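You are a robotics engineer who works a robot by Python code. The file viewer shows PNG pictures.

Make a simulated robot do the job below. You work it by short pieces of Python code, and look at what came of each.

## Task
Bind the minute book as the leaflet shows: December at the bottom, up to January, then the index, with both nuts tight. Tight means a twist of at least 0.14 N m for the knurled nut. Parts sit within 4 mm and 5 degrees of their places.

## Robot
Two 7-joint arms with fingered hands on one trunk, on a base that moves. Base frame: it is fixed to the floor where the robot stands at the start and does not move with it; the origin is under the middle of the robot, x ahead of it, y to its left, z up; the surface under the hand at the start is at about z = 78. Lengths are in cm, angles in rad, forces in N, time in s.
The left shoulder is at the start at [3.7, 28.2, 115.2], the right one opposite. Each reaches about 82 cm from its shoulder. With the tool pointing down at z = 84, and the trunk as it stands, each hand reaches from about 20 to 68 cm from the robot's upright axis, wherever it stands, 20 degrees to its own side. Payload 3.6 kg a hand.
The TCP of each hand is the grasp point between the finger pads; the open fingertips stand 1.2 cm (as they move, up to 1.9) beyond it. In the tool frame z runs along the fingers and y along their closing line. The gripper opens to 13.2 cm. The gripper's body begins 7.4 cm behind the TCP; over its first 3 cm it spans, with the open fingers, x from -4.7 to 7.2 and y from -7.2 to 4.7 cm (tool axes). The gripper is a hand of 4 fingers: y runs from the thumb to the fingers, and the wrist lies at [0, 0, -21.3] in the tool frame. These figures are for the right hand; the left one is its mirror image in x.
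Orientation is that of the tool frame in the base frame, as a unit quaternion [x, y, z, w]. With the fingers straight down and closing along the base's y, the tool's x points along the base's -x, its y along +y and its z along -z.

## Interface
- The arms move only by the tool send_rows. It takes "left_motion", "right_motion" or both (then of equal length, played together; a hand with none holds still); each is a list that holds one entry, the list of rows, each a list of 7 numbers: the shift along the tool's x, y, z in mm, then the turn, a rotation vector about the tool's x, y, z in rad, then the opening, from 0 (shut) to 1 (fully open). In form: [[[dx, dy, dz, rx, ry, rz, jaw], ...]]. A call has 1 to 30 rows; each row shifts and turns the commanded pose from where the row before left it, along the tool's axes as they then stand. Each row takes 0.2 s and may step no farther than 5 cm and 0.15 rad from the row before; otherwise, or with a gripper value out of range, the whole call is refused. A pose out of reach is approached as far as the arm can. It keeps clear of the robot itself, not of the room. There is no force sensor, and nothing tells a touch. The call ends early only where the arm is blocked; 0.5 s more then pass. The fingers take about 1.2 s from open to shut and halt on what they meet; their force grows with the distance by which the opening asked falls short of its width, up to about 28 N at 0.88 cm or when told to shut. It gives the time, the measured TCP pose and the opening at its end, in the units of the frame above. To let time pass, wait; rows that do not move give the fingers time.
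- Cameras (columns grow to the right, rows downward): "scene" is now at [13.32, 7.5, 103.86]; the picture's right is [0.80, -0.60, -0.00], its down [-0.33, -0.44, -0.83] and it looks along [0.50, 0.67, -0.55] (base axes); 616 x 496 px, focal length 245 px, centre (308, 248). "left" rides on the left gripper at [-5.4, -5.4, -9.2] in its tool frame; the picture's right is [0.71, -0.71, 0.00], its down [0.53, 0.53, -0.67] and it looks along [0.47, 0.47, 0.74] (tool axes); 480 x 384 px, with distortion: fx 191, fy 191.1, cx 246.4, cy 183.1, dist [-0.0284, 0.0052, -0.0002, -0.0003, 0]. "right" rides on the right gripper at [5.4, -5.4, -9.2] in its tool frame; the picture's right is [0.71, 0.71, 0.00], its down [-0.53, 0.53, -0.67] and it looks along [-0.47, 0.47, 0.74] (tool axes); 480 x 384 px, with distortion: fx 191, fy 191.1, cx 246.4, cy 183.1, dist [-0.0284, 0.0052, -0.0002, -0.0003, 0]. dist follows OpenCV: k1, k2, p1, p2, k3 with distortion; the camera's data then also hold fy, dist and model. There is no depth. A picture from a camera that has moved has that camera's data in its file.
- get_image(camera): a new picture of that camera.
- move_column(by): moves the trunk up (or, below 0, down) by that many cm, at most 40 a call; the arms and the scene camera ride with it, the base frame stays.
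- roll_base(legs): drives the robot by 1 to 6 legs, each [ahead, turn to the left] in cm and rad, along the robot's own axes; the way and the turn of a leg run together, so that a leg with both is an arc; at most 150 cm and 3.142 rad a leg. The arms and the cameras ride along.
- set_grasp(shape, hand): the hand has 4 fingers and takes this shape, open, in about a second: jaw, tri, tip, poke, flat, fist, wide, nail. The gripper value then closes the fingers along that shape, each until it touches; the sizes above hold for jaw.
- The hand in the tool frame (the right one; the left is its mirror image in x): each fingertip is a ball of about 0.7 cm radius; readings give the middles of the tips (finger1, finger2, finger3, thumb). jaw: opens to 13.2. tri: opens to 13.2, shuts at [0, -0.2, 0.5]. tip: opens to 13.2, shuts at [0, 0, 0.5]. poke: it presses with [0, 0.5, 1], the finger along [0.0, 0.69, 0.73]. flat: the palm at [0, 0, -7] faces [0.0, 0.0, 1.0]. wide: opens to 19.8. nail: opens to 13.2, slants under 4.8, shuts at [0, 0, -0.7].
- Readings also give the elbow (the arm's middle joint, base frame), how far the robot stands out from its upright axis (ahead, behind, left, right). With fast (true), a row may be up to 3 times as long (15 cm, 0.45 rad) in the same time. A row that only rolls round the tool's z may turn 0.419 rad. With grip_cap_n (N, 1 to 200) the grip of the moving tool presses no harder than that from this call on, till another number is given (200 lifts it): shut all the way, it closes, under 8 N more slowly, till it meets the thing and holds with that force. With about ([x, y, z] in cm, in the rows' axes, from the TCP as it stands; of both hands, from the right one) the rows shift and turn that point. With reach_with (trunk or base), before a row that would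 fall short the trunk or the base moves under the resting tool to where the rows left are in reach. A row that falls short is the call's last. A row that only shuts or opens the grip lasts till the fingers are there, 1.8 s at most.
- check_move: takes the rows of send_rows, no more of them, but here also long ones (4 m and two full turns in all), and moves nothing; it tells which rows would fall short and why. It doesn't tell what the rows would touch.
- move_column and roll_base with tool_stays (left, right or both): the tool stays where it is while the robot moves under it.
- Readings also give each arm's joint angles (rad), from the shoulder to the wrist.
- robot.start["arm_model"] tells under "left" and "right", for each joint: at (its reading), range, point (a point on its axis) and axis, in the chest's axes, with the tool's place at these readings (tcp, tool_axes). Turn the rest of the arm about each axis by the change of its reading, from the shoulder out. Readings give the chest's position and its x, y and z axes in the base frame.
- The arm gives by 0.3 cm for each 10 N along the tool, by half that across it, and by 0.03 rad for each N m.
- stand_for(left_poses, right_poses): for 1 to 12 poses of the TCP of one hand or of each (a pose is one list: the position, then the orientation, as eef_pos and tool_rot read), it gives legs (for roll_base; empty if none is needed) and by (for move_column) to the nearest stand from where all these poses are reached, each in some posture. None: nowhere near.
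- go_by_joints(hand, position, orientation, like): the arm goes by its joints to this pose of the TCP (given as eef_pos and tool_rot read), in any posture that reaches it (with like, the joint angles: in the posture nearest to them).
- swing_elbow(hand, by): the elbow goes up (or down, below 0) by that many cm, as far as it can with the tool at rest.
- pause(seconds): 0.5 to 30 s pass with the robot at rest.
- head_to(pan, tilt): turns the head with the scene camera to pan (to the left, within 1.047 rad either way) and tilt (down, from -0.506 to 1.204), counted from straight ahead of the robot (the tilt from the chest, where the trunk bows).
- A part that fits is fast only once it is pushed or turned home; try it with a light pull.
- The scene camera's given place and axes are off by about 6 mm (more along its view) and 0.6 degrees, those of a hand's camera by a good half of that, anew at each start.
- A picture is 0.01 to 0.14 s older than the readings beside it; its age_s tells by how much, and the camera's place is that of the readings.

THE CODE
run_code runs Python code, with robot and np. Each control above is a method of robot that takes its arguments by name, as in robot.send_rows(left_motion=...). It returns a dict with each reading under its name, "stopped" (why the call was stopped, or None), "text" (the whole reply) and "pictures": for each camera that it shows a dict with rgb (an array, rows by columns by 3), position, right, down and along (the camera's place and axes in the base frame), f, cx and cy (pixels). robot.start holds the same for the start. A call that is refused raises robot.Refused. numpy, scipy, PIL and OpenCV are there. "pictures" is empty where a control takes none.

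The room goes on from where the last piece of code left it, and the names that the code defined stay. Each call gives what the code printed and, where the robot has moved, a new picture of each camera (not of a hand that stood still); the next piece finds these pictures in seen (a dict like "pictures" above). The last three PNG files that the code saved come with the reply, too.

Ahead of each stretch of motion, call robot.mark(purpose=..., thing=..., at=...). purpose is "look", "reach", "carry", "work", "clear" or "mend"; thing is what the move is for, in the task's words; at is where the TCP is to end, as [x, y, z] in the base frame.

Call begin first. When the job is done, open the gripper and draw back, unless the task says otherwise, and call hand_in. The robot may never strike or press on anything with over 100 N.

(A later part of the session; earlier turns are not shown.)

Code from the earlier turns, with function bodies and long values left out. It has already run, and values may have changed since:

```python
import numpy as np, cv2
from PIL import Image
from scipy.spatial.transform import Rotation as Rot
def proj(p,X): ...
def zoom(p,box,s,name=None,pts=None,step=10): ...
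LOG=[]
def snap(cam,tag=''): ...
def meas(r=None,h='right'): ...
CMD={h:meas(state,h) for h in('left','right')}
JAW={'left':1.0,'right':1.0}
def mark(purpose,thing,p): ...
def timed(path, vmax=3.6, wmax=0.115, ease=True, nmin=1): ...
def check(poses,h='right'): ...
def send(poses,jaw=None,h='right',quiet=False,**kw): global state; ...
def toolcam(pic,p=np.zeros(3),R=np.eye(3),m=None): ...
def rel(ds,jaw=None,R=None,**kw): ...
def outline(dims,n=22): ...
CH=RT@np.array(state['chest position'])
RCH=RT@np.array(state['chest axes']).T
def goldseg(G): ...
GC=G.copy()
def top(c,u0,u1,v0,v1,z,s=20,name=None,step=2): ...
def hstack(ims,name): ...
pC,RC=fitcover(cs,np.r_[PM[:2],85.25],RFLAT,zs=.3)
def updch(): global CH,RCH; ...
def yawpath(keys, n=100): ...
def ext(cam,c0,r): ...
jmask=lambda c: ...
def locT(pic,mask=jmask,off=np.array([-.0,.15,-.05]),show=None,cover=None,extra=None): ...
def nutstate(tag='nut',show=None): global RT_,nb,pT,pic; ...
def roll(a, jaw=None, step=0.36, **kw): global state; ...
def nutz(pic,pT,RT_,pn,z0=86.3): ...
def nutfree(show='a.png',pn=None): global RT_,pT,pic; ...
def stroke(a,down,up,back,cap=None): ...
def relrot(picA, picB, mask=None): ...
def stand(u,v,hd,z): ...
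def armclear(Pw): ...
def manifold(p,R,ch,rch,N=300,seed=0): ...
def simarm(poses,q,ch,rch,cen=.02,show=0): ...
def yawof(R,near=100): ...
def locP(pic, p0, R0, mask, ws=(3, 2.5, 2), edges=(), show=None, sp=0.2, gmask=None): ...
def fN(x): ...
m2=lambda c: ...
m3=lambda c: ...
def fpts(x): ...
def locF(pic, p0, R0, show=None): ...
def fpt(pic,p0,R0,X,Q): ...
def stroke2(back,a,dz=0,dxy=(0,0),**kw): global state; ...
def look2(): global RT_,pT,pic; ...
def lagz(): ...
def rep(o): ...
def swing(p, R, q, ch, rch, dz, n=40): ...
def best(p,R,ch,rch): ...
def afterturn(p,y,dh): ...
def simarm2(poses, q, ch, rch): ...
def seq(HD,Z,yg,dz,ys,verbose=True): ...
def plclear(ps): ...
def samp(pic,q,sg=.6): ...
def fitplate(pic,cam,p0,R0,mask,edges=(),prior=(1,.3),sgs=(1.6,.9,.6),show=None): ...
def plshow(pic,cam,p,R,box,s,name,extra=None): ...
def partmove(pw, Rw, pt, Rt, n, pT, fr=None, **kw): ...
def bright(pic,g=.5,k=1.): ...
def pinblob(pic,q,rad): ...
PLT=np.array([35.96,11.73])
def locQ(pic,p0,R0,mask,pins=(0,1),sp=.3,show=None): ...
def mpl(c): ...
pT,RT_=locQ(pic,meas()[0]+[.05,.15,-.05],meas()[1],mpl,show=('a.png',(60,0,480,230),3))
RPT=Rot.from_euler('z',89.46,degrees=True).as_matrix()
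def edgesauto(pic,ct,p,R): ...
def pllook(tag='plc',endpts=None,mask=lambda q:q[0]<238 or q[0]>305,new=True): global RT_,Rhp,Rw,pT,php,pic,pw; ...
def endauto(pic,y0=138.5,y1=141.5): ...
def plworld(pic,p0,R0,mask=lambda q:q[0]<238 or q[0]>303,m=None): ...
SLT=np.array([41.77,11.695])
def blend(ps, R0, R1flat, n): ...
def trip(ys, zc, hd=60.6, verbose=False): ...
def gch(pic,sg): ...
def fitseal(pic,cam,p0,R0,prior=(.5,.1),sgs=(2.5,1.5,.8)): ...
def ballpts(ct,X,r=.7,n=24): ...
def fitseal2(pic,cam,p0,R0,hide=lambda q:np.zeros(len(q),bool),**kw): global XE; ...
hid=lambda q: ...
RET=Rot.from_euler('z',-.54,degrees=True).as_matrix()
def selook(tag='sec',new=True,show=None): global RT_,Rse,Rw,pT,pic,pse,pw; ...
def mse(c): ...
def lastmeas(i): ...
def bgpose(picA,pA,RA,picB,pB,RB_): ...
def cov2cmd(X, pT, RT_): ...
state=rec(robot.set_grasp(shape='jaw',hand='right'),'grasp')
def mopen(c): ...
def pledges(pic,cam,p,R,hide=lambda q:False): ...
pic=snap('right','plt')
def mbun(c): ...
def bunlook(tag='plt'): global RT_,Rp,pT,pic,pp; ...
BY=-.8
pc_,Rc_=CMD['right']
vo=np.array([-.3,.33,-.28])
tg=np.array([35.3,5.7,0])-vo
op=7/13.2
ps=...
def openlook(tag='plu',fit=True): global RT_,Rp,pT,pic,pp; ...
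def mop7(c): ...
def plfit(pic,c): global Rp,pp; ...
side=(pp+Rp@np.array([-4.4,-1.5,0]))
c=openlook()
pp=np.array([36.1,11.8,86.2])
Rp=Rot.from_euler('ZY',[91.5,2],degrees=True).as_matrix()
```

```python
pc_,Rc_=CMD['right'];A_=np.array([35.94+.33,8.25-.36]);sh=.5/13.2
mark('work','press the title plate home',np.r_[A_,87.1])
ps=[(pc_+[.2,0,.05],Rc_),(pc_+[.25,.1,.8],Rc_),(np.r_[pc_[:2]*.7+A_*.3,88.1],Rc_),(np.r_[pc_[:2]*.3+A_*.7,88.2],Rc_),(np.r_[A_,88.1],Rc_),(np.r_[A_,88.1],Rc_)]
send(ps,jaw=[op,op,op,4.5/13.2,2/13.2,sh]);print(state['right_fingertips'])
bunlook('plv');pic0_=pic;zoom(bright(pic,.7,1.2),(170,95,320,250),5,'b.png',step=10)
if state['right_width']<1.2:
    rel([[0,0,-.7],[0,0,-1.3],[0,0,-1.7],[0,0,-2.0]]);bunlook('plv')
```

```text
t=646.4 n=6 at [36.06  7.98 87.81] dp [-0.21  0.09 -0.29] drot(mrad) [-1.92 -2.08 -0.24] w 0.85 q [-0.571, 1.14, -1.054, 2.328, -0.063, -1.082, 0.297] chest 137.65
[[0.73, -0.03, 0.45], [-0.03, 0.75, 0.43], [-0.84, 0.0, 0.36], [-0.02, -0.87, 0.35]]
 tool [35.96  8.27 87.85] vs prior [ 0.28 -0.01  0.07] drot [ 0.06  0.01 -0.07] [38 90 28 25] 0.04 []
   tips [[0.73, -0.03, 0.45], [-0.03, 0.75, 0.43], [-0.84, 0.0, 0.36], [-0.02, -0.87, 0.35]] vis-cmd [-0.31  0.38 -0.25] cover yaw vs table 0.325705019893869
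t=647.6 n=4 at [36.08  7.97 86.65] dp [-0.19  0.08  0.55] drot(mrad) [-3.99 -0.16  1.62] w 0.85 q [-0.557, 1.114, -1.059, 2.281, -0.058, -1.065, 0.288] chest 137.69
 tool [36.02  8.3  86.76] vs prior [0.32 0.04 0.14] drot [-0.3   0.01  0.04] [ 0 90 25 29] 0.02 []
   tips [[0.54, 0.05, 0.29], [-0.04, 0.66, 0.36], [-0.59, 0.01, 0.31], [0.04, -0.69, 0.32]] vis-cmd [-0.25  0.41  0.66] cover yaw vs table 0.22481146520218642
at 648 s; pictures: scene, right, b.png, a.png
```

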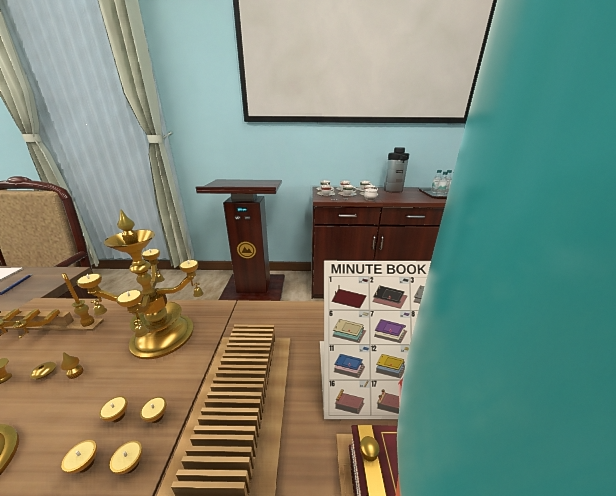

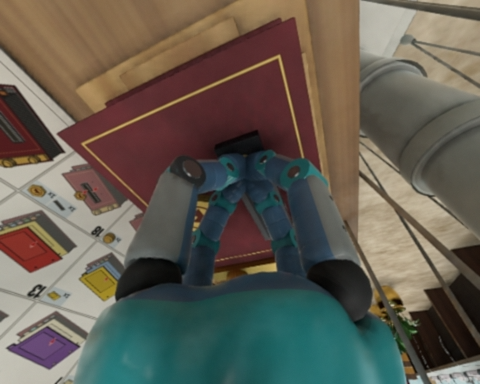

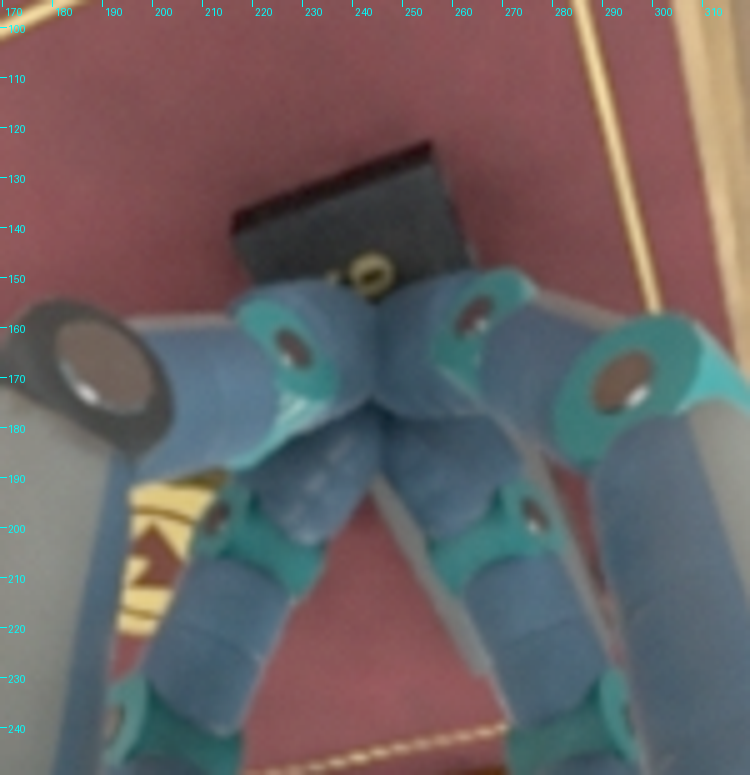

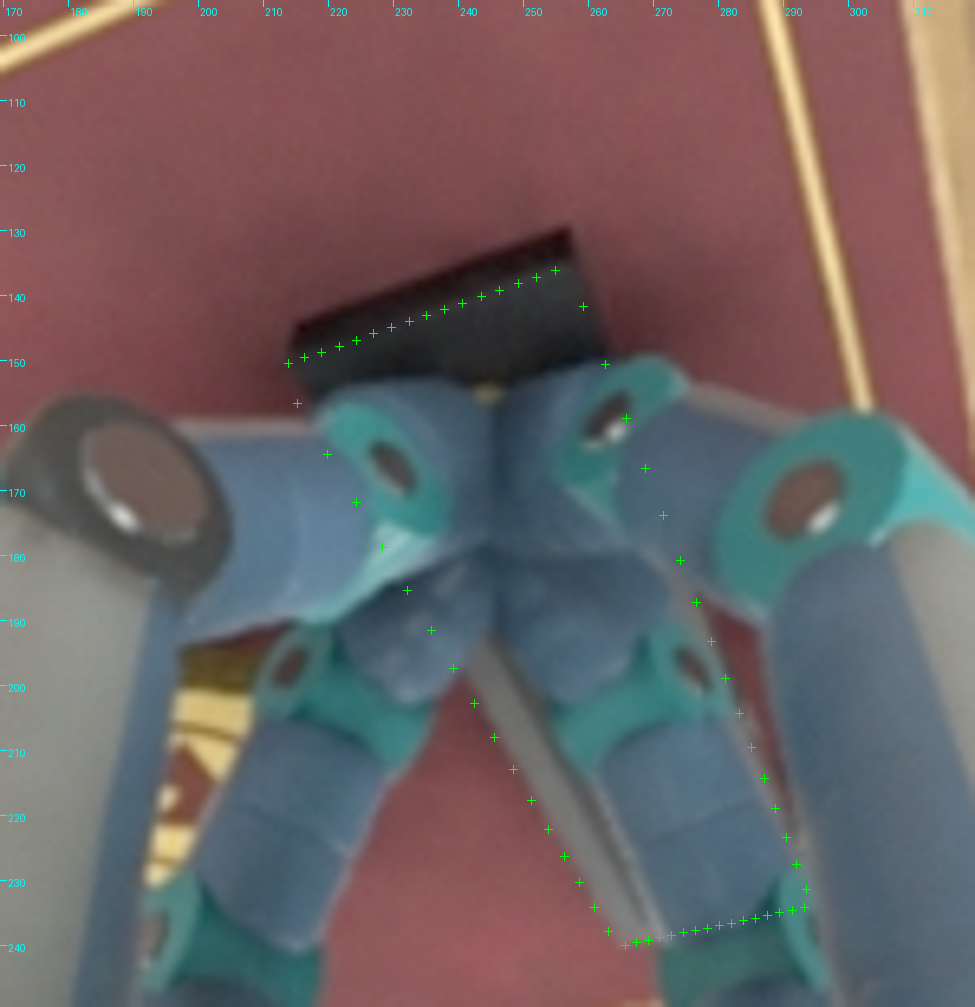

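```python
pc_,Rc_=CMD['right'];B_=np.array([35.99+.24,15.23-.38]);S_=np.array([41.77+.27,11.72-.3])
def hop(A,Bq,z0,z1):
    P=[np.r_[A,87.0],np.r_[A,87.9],np.r_[A*.8+Bq*.2,88.3],np.r_[A*.5+Bq*.5,88.4],np.r_[A*.2+Bq*.8,88.3],np.r_[Bq,88.0],np.r_[Bq,87.4],np.r_[Bq,86.8],np.r_[Bq,(86.8+z1)/2-.05],np.r_[Bq,z1]]
    return [(p,Rc_) for p in P]
mark('work','press the title plate home',np.r_[B_,86.7])
ps=hop(A_,B_,0,86.1);print(check(ps));send(ps);bunlook('plv');Image.open('a.png').save('b.png')
mark('work','press the seal home',np.r_[S_,86.6])
ps=hop(B_,S_,0,85.8);send(ps);bunlook('sev')
```

```text
every row is in reach
t=650.0 n=10 at [36.13 14.86 86.97] dp [-0.1   0.01  0.87] drot(mrad) [-1.84 -4.08  2.36] w 0.61 q [-0.382, 0.997, -1.056, 2.307, 0.082, -1.257, 0.23] chest 137.72
Traceback (most recent call last):
  File "code276", line 7, in bunlook
    pic=snap('right',tag);p,R=meas();pT,RT_=locQ(pic,p+[-.38,.3,-.03],Rot.from_euler('z',BY,degrees=True).as_matrix()@R,mbun,pins=(),sp=.5)
                                            ~~~~^^^^^^^^^^^^^^^^^^^^^^^^^^^^^^^^^^^^^^^^^^^^^^^^^^^^^^^^^^^^^^^^^^^^^^^^^^^^^^^^^^^^^^^^^^^
  File "code237", line 10, in locQ
    o=least_squares(f,np.zeros(6),loss='soft_l1');a=f(o.x,True);pT=pT+o.x[:3];RT_=Rot.from_rotvec(o.x[3:]).as_matrix()@RT_
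  File "code237", line 8, in f
    a=[goldres(c,pC,RC,GC,oG)/.4,np.concatenate([(proj(c,X)-b)/.25 for X,b in PB]) if PB else np.zeros(0),(p1-p0)/sp,Rot.from_matrix(R1@R0.T).as_rotvec()/.005]
       ~~~~~~~^^^^^^^^^^^^^^^
  File "code121", line 23, in goldres
    S=np.array(goldseg(G));j=o[:,0].astype(int);X=np.c_[S[j,0]+(S[j,1]-S[j,0])*o[:,1:2],0*j]
                             ~^^^^^
IndexError: too many indices for array: array is 1-dimensional, but 2 were indexed
at 650 s; pictures: scene, right
```

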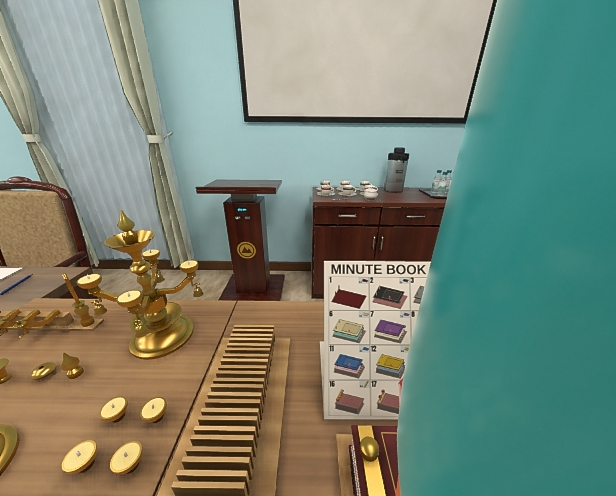

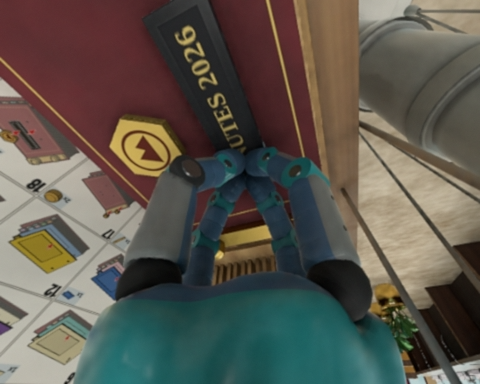

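```python
p,R=meas();print(state['right_fingertips']);c=toolcam(pic,p+[-.1,.3,0],Rot.from_euler('z',-.8,degrees=True).as_matrix()@R)
S=np.array(goldseg(GC));G=np.vstack([np.c_[a+(b-a)*np.linspace(0,1,30)[:,None],np.zeros(30)] for a,b in S])
pts=[proj(c,np.r_[PLT+[.015,.02],86.06]+RPT@X) for X,t,N in outline((11,3,5.5),16)]+list(proj(c,pC+G@RC.T))
pb=dict(pic);pb['rgb']=bright(pic,.7,1.2);zoom(pb,(60,0,370,270),4,'a.png',step=20,pts=np.array(pts))
top(c,29,47,5,25,86.06,s=45,name='b.png',step=1)
```

```text
[[0.92, -0.04, 0.44], [-0.01, 0.87, 0.48], [-0.89, 0.04, 0.54], [-0.01, -0.98, 0.46]]
at 650 s; pictures: a.png, b.png
```

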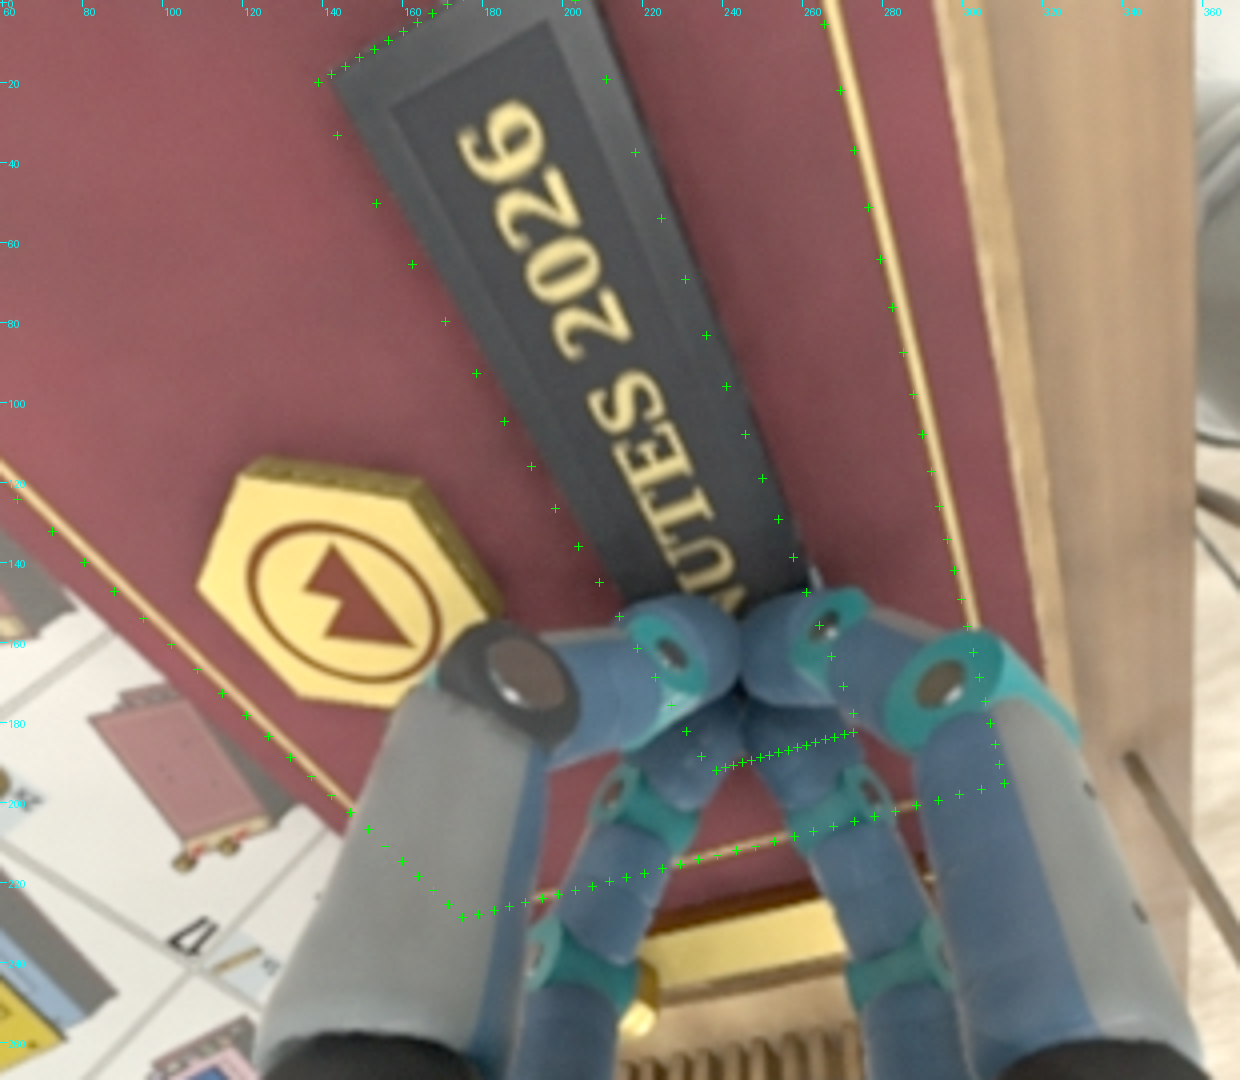

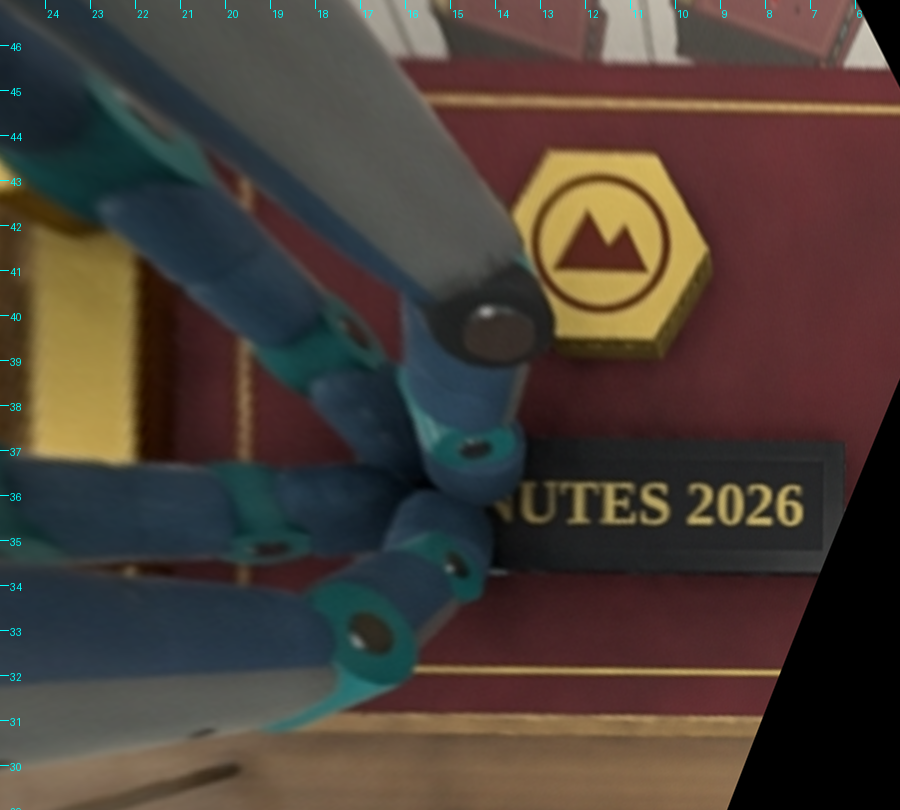

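```python
def mb2(c):
    x,y=c
    if 228<x<260 and 208<y<220:return False
    return (143<x<335 and y>143) or y>268
pT,RT_=locQ(pic,p+[.03,.3,.05],Rot.from_euler('z',-.8,degrees=True).as_matrix()@R,mb2,pins=());c=toolcam(pic,pT,RT_)
pp,Rp=fitplate(pic,c,np.r_[PLT,86.06],RPT,lambda q:q[1]>143,prior=(.15,.03),sgs=(2.5,1.6,.9,.6))
a=fitseal2(pic,c,np.r_[SLT,85.93],RET,lambda q:(q[:,0]>165)&(q[:,1]>152),prior=(.15,.03))
if abs(pp[2]-86.06)<.15:
    S_=np.array([41.77+.2,11.72-.28]);mark('work','press the seal home',np.r_[S_,86.8])
    ps=hop(B_,S_,0,85.9);print(check(ps));send(ps);print(state['right_fingertips']);pic=snap('right','sev');zoom(bright(pic,.7,1.2),(150,90,340,250),5,'a.png',step=10)
```

```text
tool [36.16 15.22 87.04] vs prior [-0.    0.06  0.02] drot [-0.41  0.06  0.06] [19  0 42 62] 0.04 []
 plate [36.02 11.77 86.  ] yaw,pitch,roll [89.74  0.03  1.08] rms 0.39 4299 []
 seal [41.88 11.75 85.91] [-1.21  0.11  0.43] rms 0.11
every row is in reach
t=652.5 n=10 at [41.64 11.46 86.89] dp [-0.33  0.02  0.99] drot(mrad) [-1.92 -2.08  2.36] w 0.74 q [-0.422, 1.201, -0.988, 2.271, 0.175, -1.026, 0.225] chest 137.67
[[0.92, -0.04, 0.44], [-0.01, 0.87, 0.48], [-0.89, 0.04, 0.54], [-0.01, -0.98, 0.46]]
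at 652 s; pictures: scene, right, a.png
```

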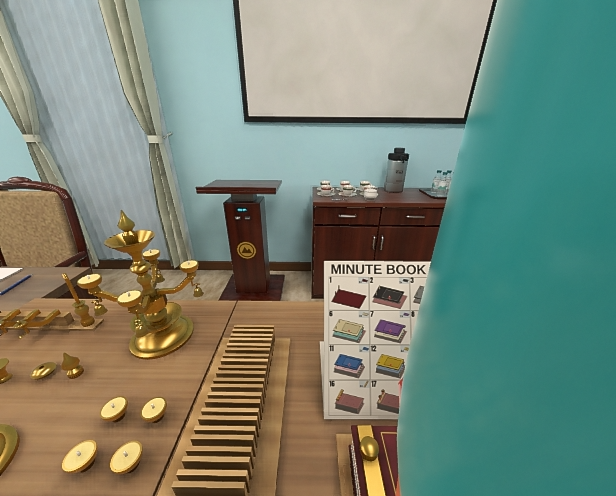

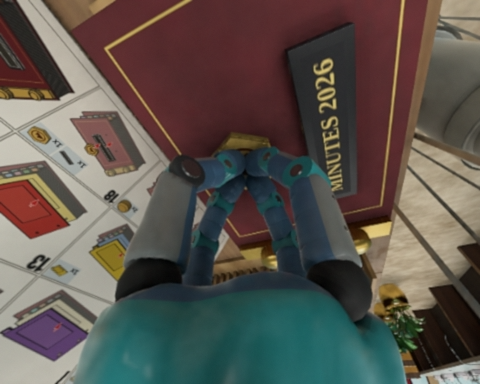

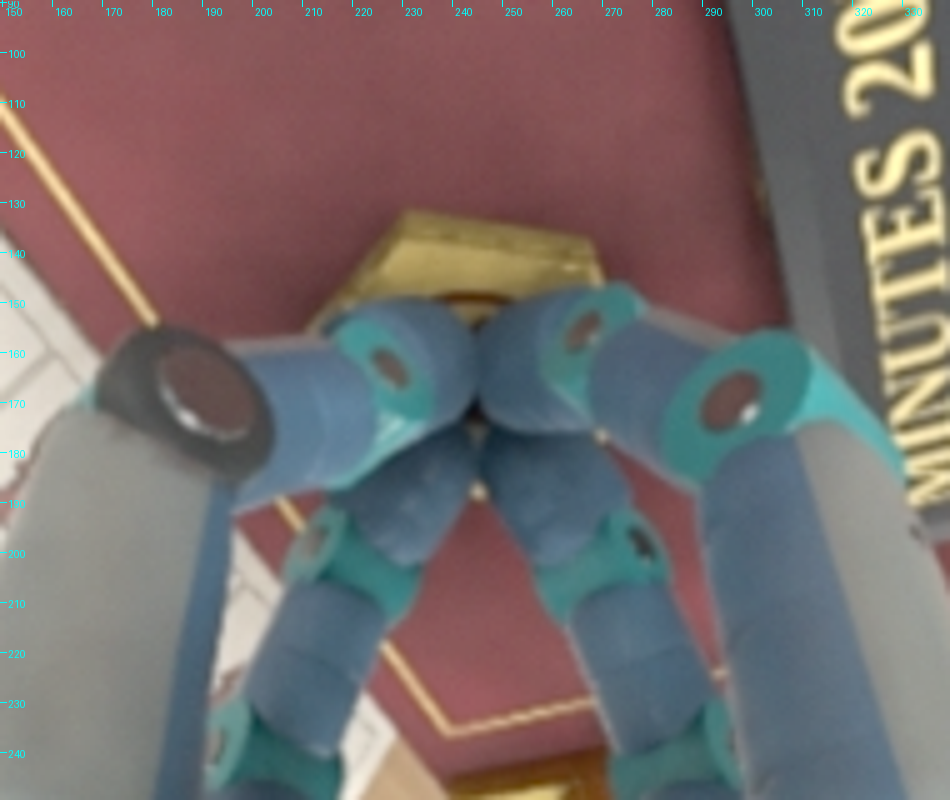

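```python
pc_,Rc_=CMD['right'];yh=yawof(Rc_,70);updch()
pf=np.array([45,-1,98.]);keys=[(pc_+[0,0,2.3],yh),(pc_+[0,0,3.8],yh),((43,7,93.5),yh+8),(pf,100)]
ps=[(pc_+[0,0,1.0],Rc_),(pc_+[0,0,2.1],Rc_)]+timed(yawpath(keys),vmax=3);o=simarm2(ps,state['right_joint angles'],CH,RCH);ck=check(ps);print(len(ps),rep(o),ck)
if ck.startswith('every'):
    mark('clear','minute book',pf);n=len(ps)
    send(ps,jaw=list(np.interp(np.arange(n),[0,2,n-2,n],[sh,sh,1,1])));print(state['right_fingertips'])
    picF=snap('right','final');scF=snap('scene','final');zoom(picF,(0,0,480,384),2.6,'a.png',step=40)
```

```text
11 ('err 0.00 arm 16.7 hand 8.4 marg 0.03', array([-0.82,  1.82, -1.01,  2.45, -0.39, -0.65,  0.31]), array([ 60.,  -4., 144.])) every row is in reach
t=655.2 n=11 at [44.82 -1.2  97.83] dp [-0.18 -0.2  -0.17] drot(mrad) [ 0.61 -1.9   2.15] w 12.15 q [-0.834, 1.81, -0.991, 2.459, -0.387, -0.661, 0.295] chest 137.69
[[7.16, -0.06, 0.57], [-0.08, 7.19, 0.48], [-7.1, -0.01, 0.44], [0.03, -7.21, 0.55]]
at 655 s; pictures: scene, right, a.png
```

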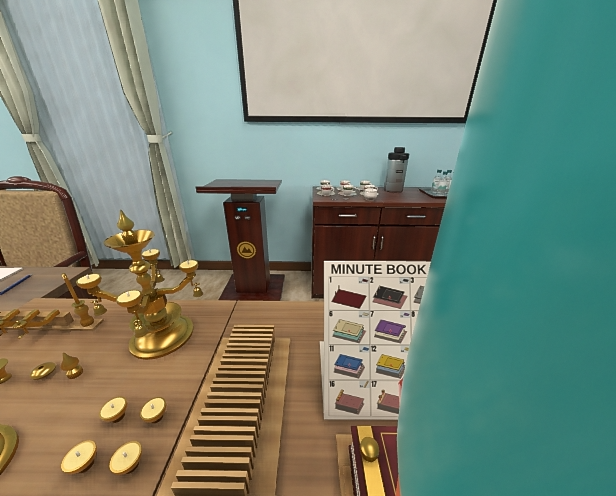

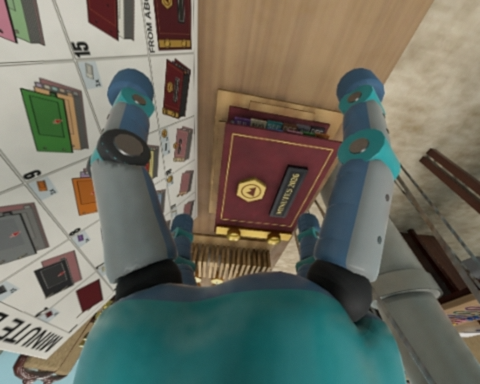

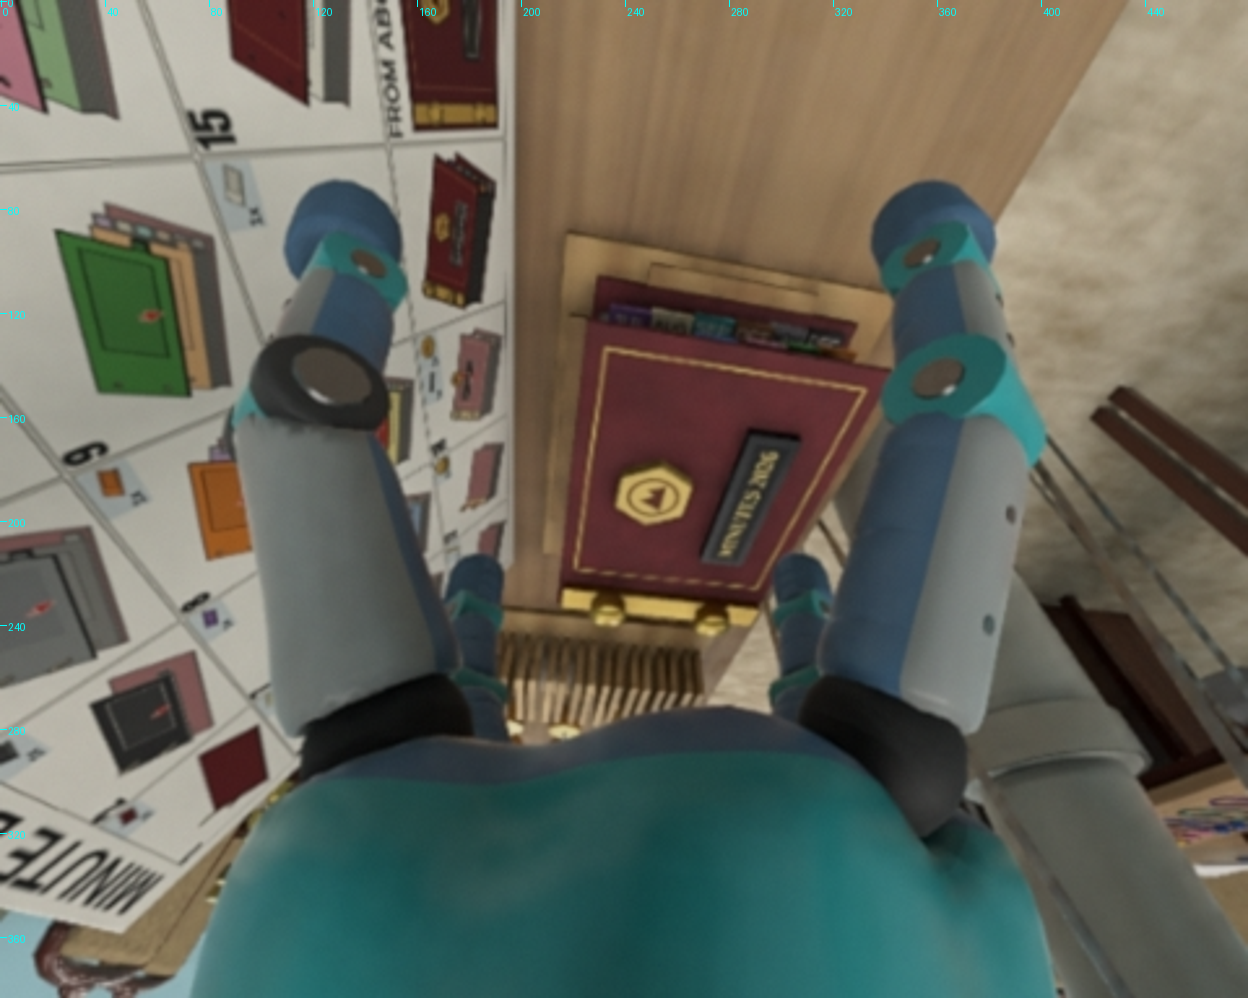

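```python
p,R=meas();pT,RT_=locQ(picF,p+[-.2,.3,0],Rot.from_euler('z',-.8,degrees=True).as_matrix()@R,lambda c:c[0]>336 or c[1]>262 or (c[0]>294 and c[1]>208),pins=(),sp=.5)
cF=toolcam(picF,pT,RT_);print('cover yaw vs table',np.degrees(Rot.from_matrix(R@RT_.T).as_rotvec()[2])-.54)
pp,Rp=fitplate(picF,cF,np.r_[PLT,86.06],RPT,lambda q:False,prior=(.03,.01),sgs=(.9,.6));a=fitseal(picF,cF,np.r_[SLT,85.93],RET,prior=(.03,.01),sgs=(1.5,.8))
top(cF,29,49,-2,27,85.9,s=36,name='a.png',step=2)
zoom(bright(picF,.65,1.25),(215,95,345,150),10,'b.png',step=10)
# best view of the leaflet's FROM ABOVE panel
pl_=LOG[[i for i,(t,r) in enumerate(LOG) if t=='plu'][0]][1]['pictures']['right']
hstack([zoom(bright(picF,.8,1.1),(140,0,205,125),6,step=0).rotate(-90,expand=True),zoom(bright(pl_,.8,1.1),(0,105,95,195),6,step=0).rotate(-120,expand=True)],'c.png')
```

```text
tool [44.62 -0.94 97.8 ] vs prior [ 0.01 -0.04 -0.03] drot [-0.02  0.06 -0.06] [30 90 71 90] 0.16 []
cover yaw vs table 0.3199014961746117
 plate [36.   11.76 86.07] yaw,pitch,roll [89.68 -0.16  0.25] rms 0.63 5886 []
 seal [41.7  11.78 85.96] [-0.63 -0.94 -0.53] rms 0.52
at 655 s; pictures: a.png, b.png, c.png
```

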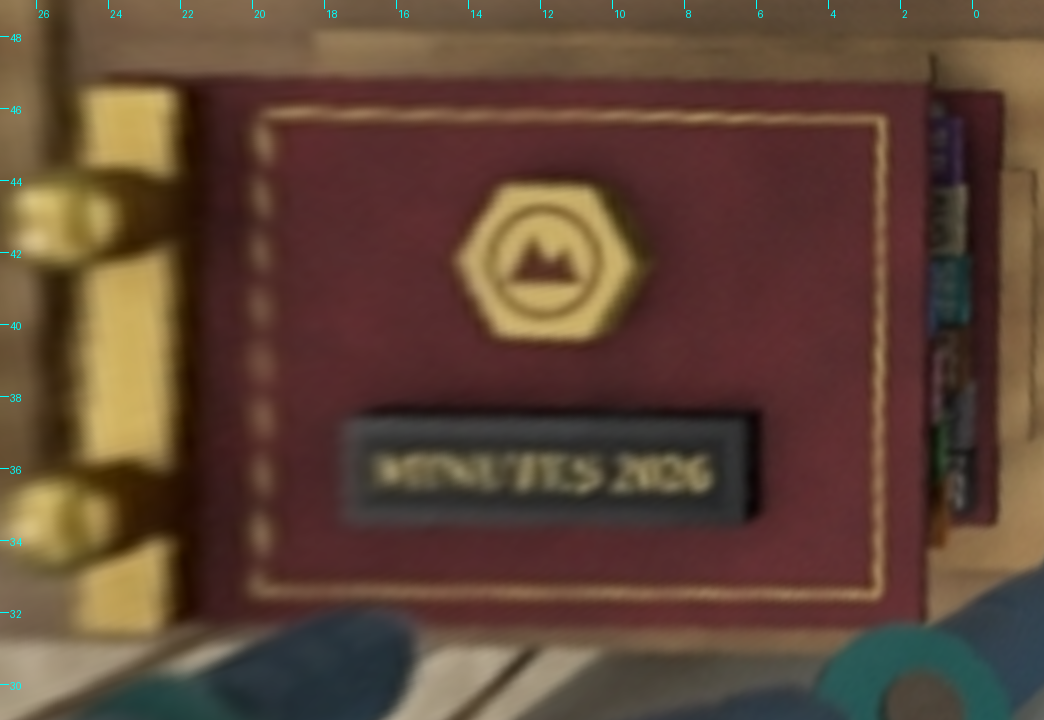

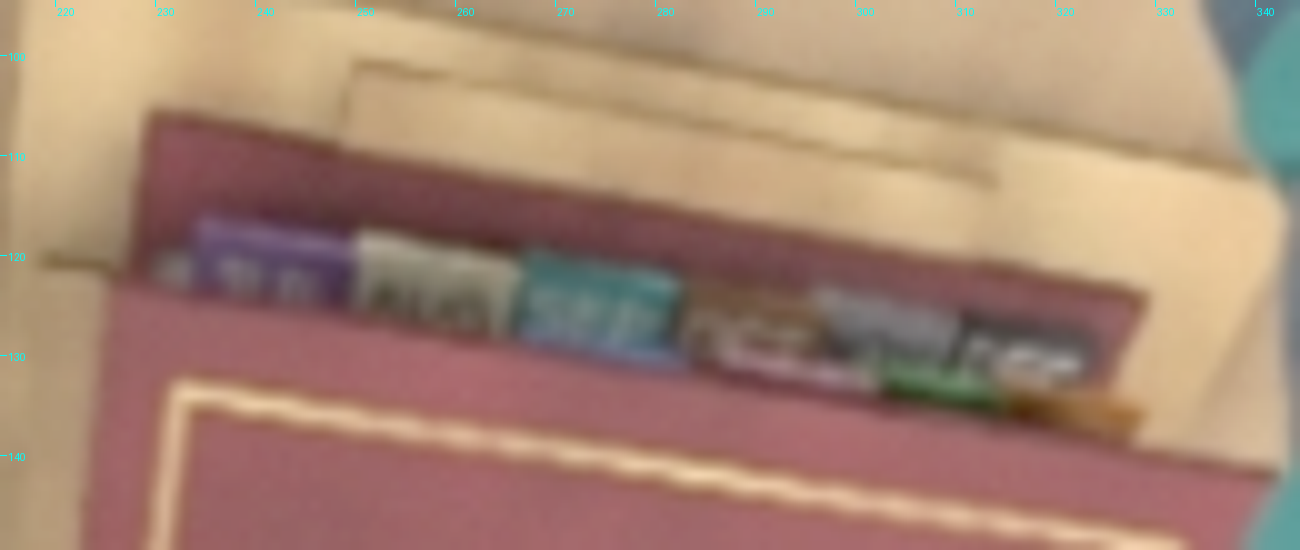

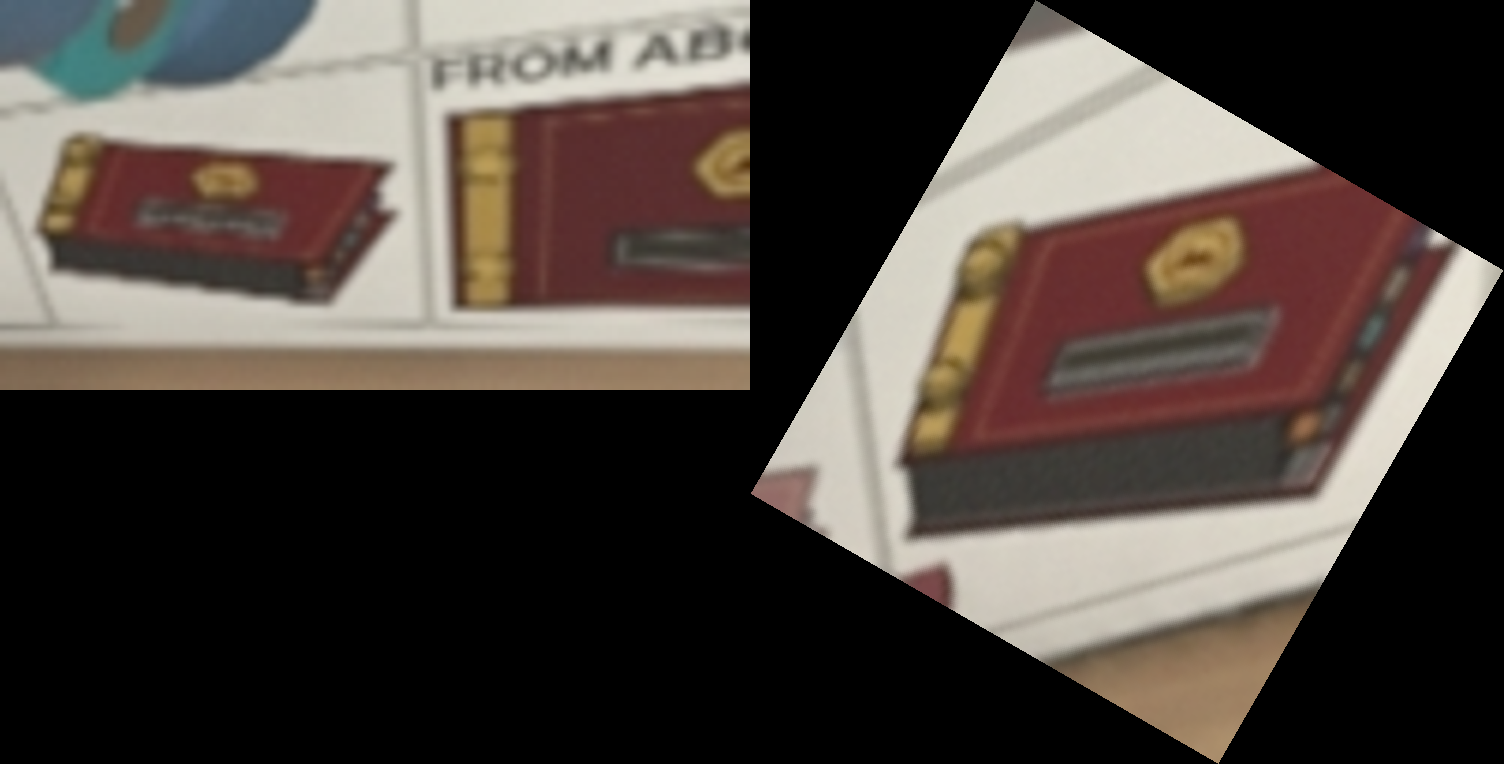

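Request:
hand_in()

```text
Handed in.
```

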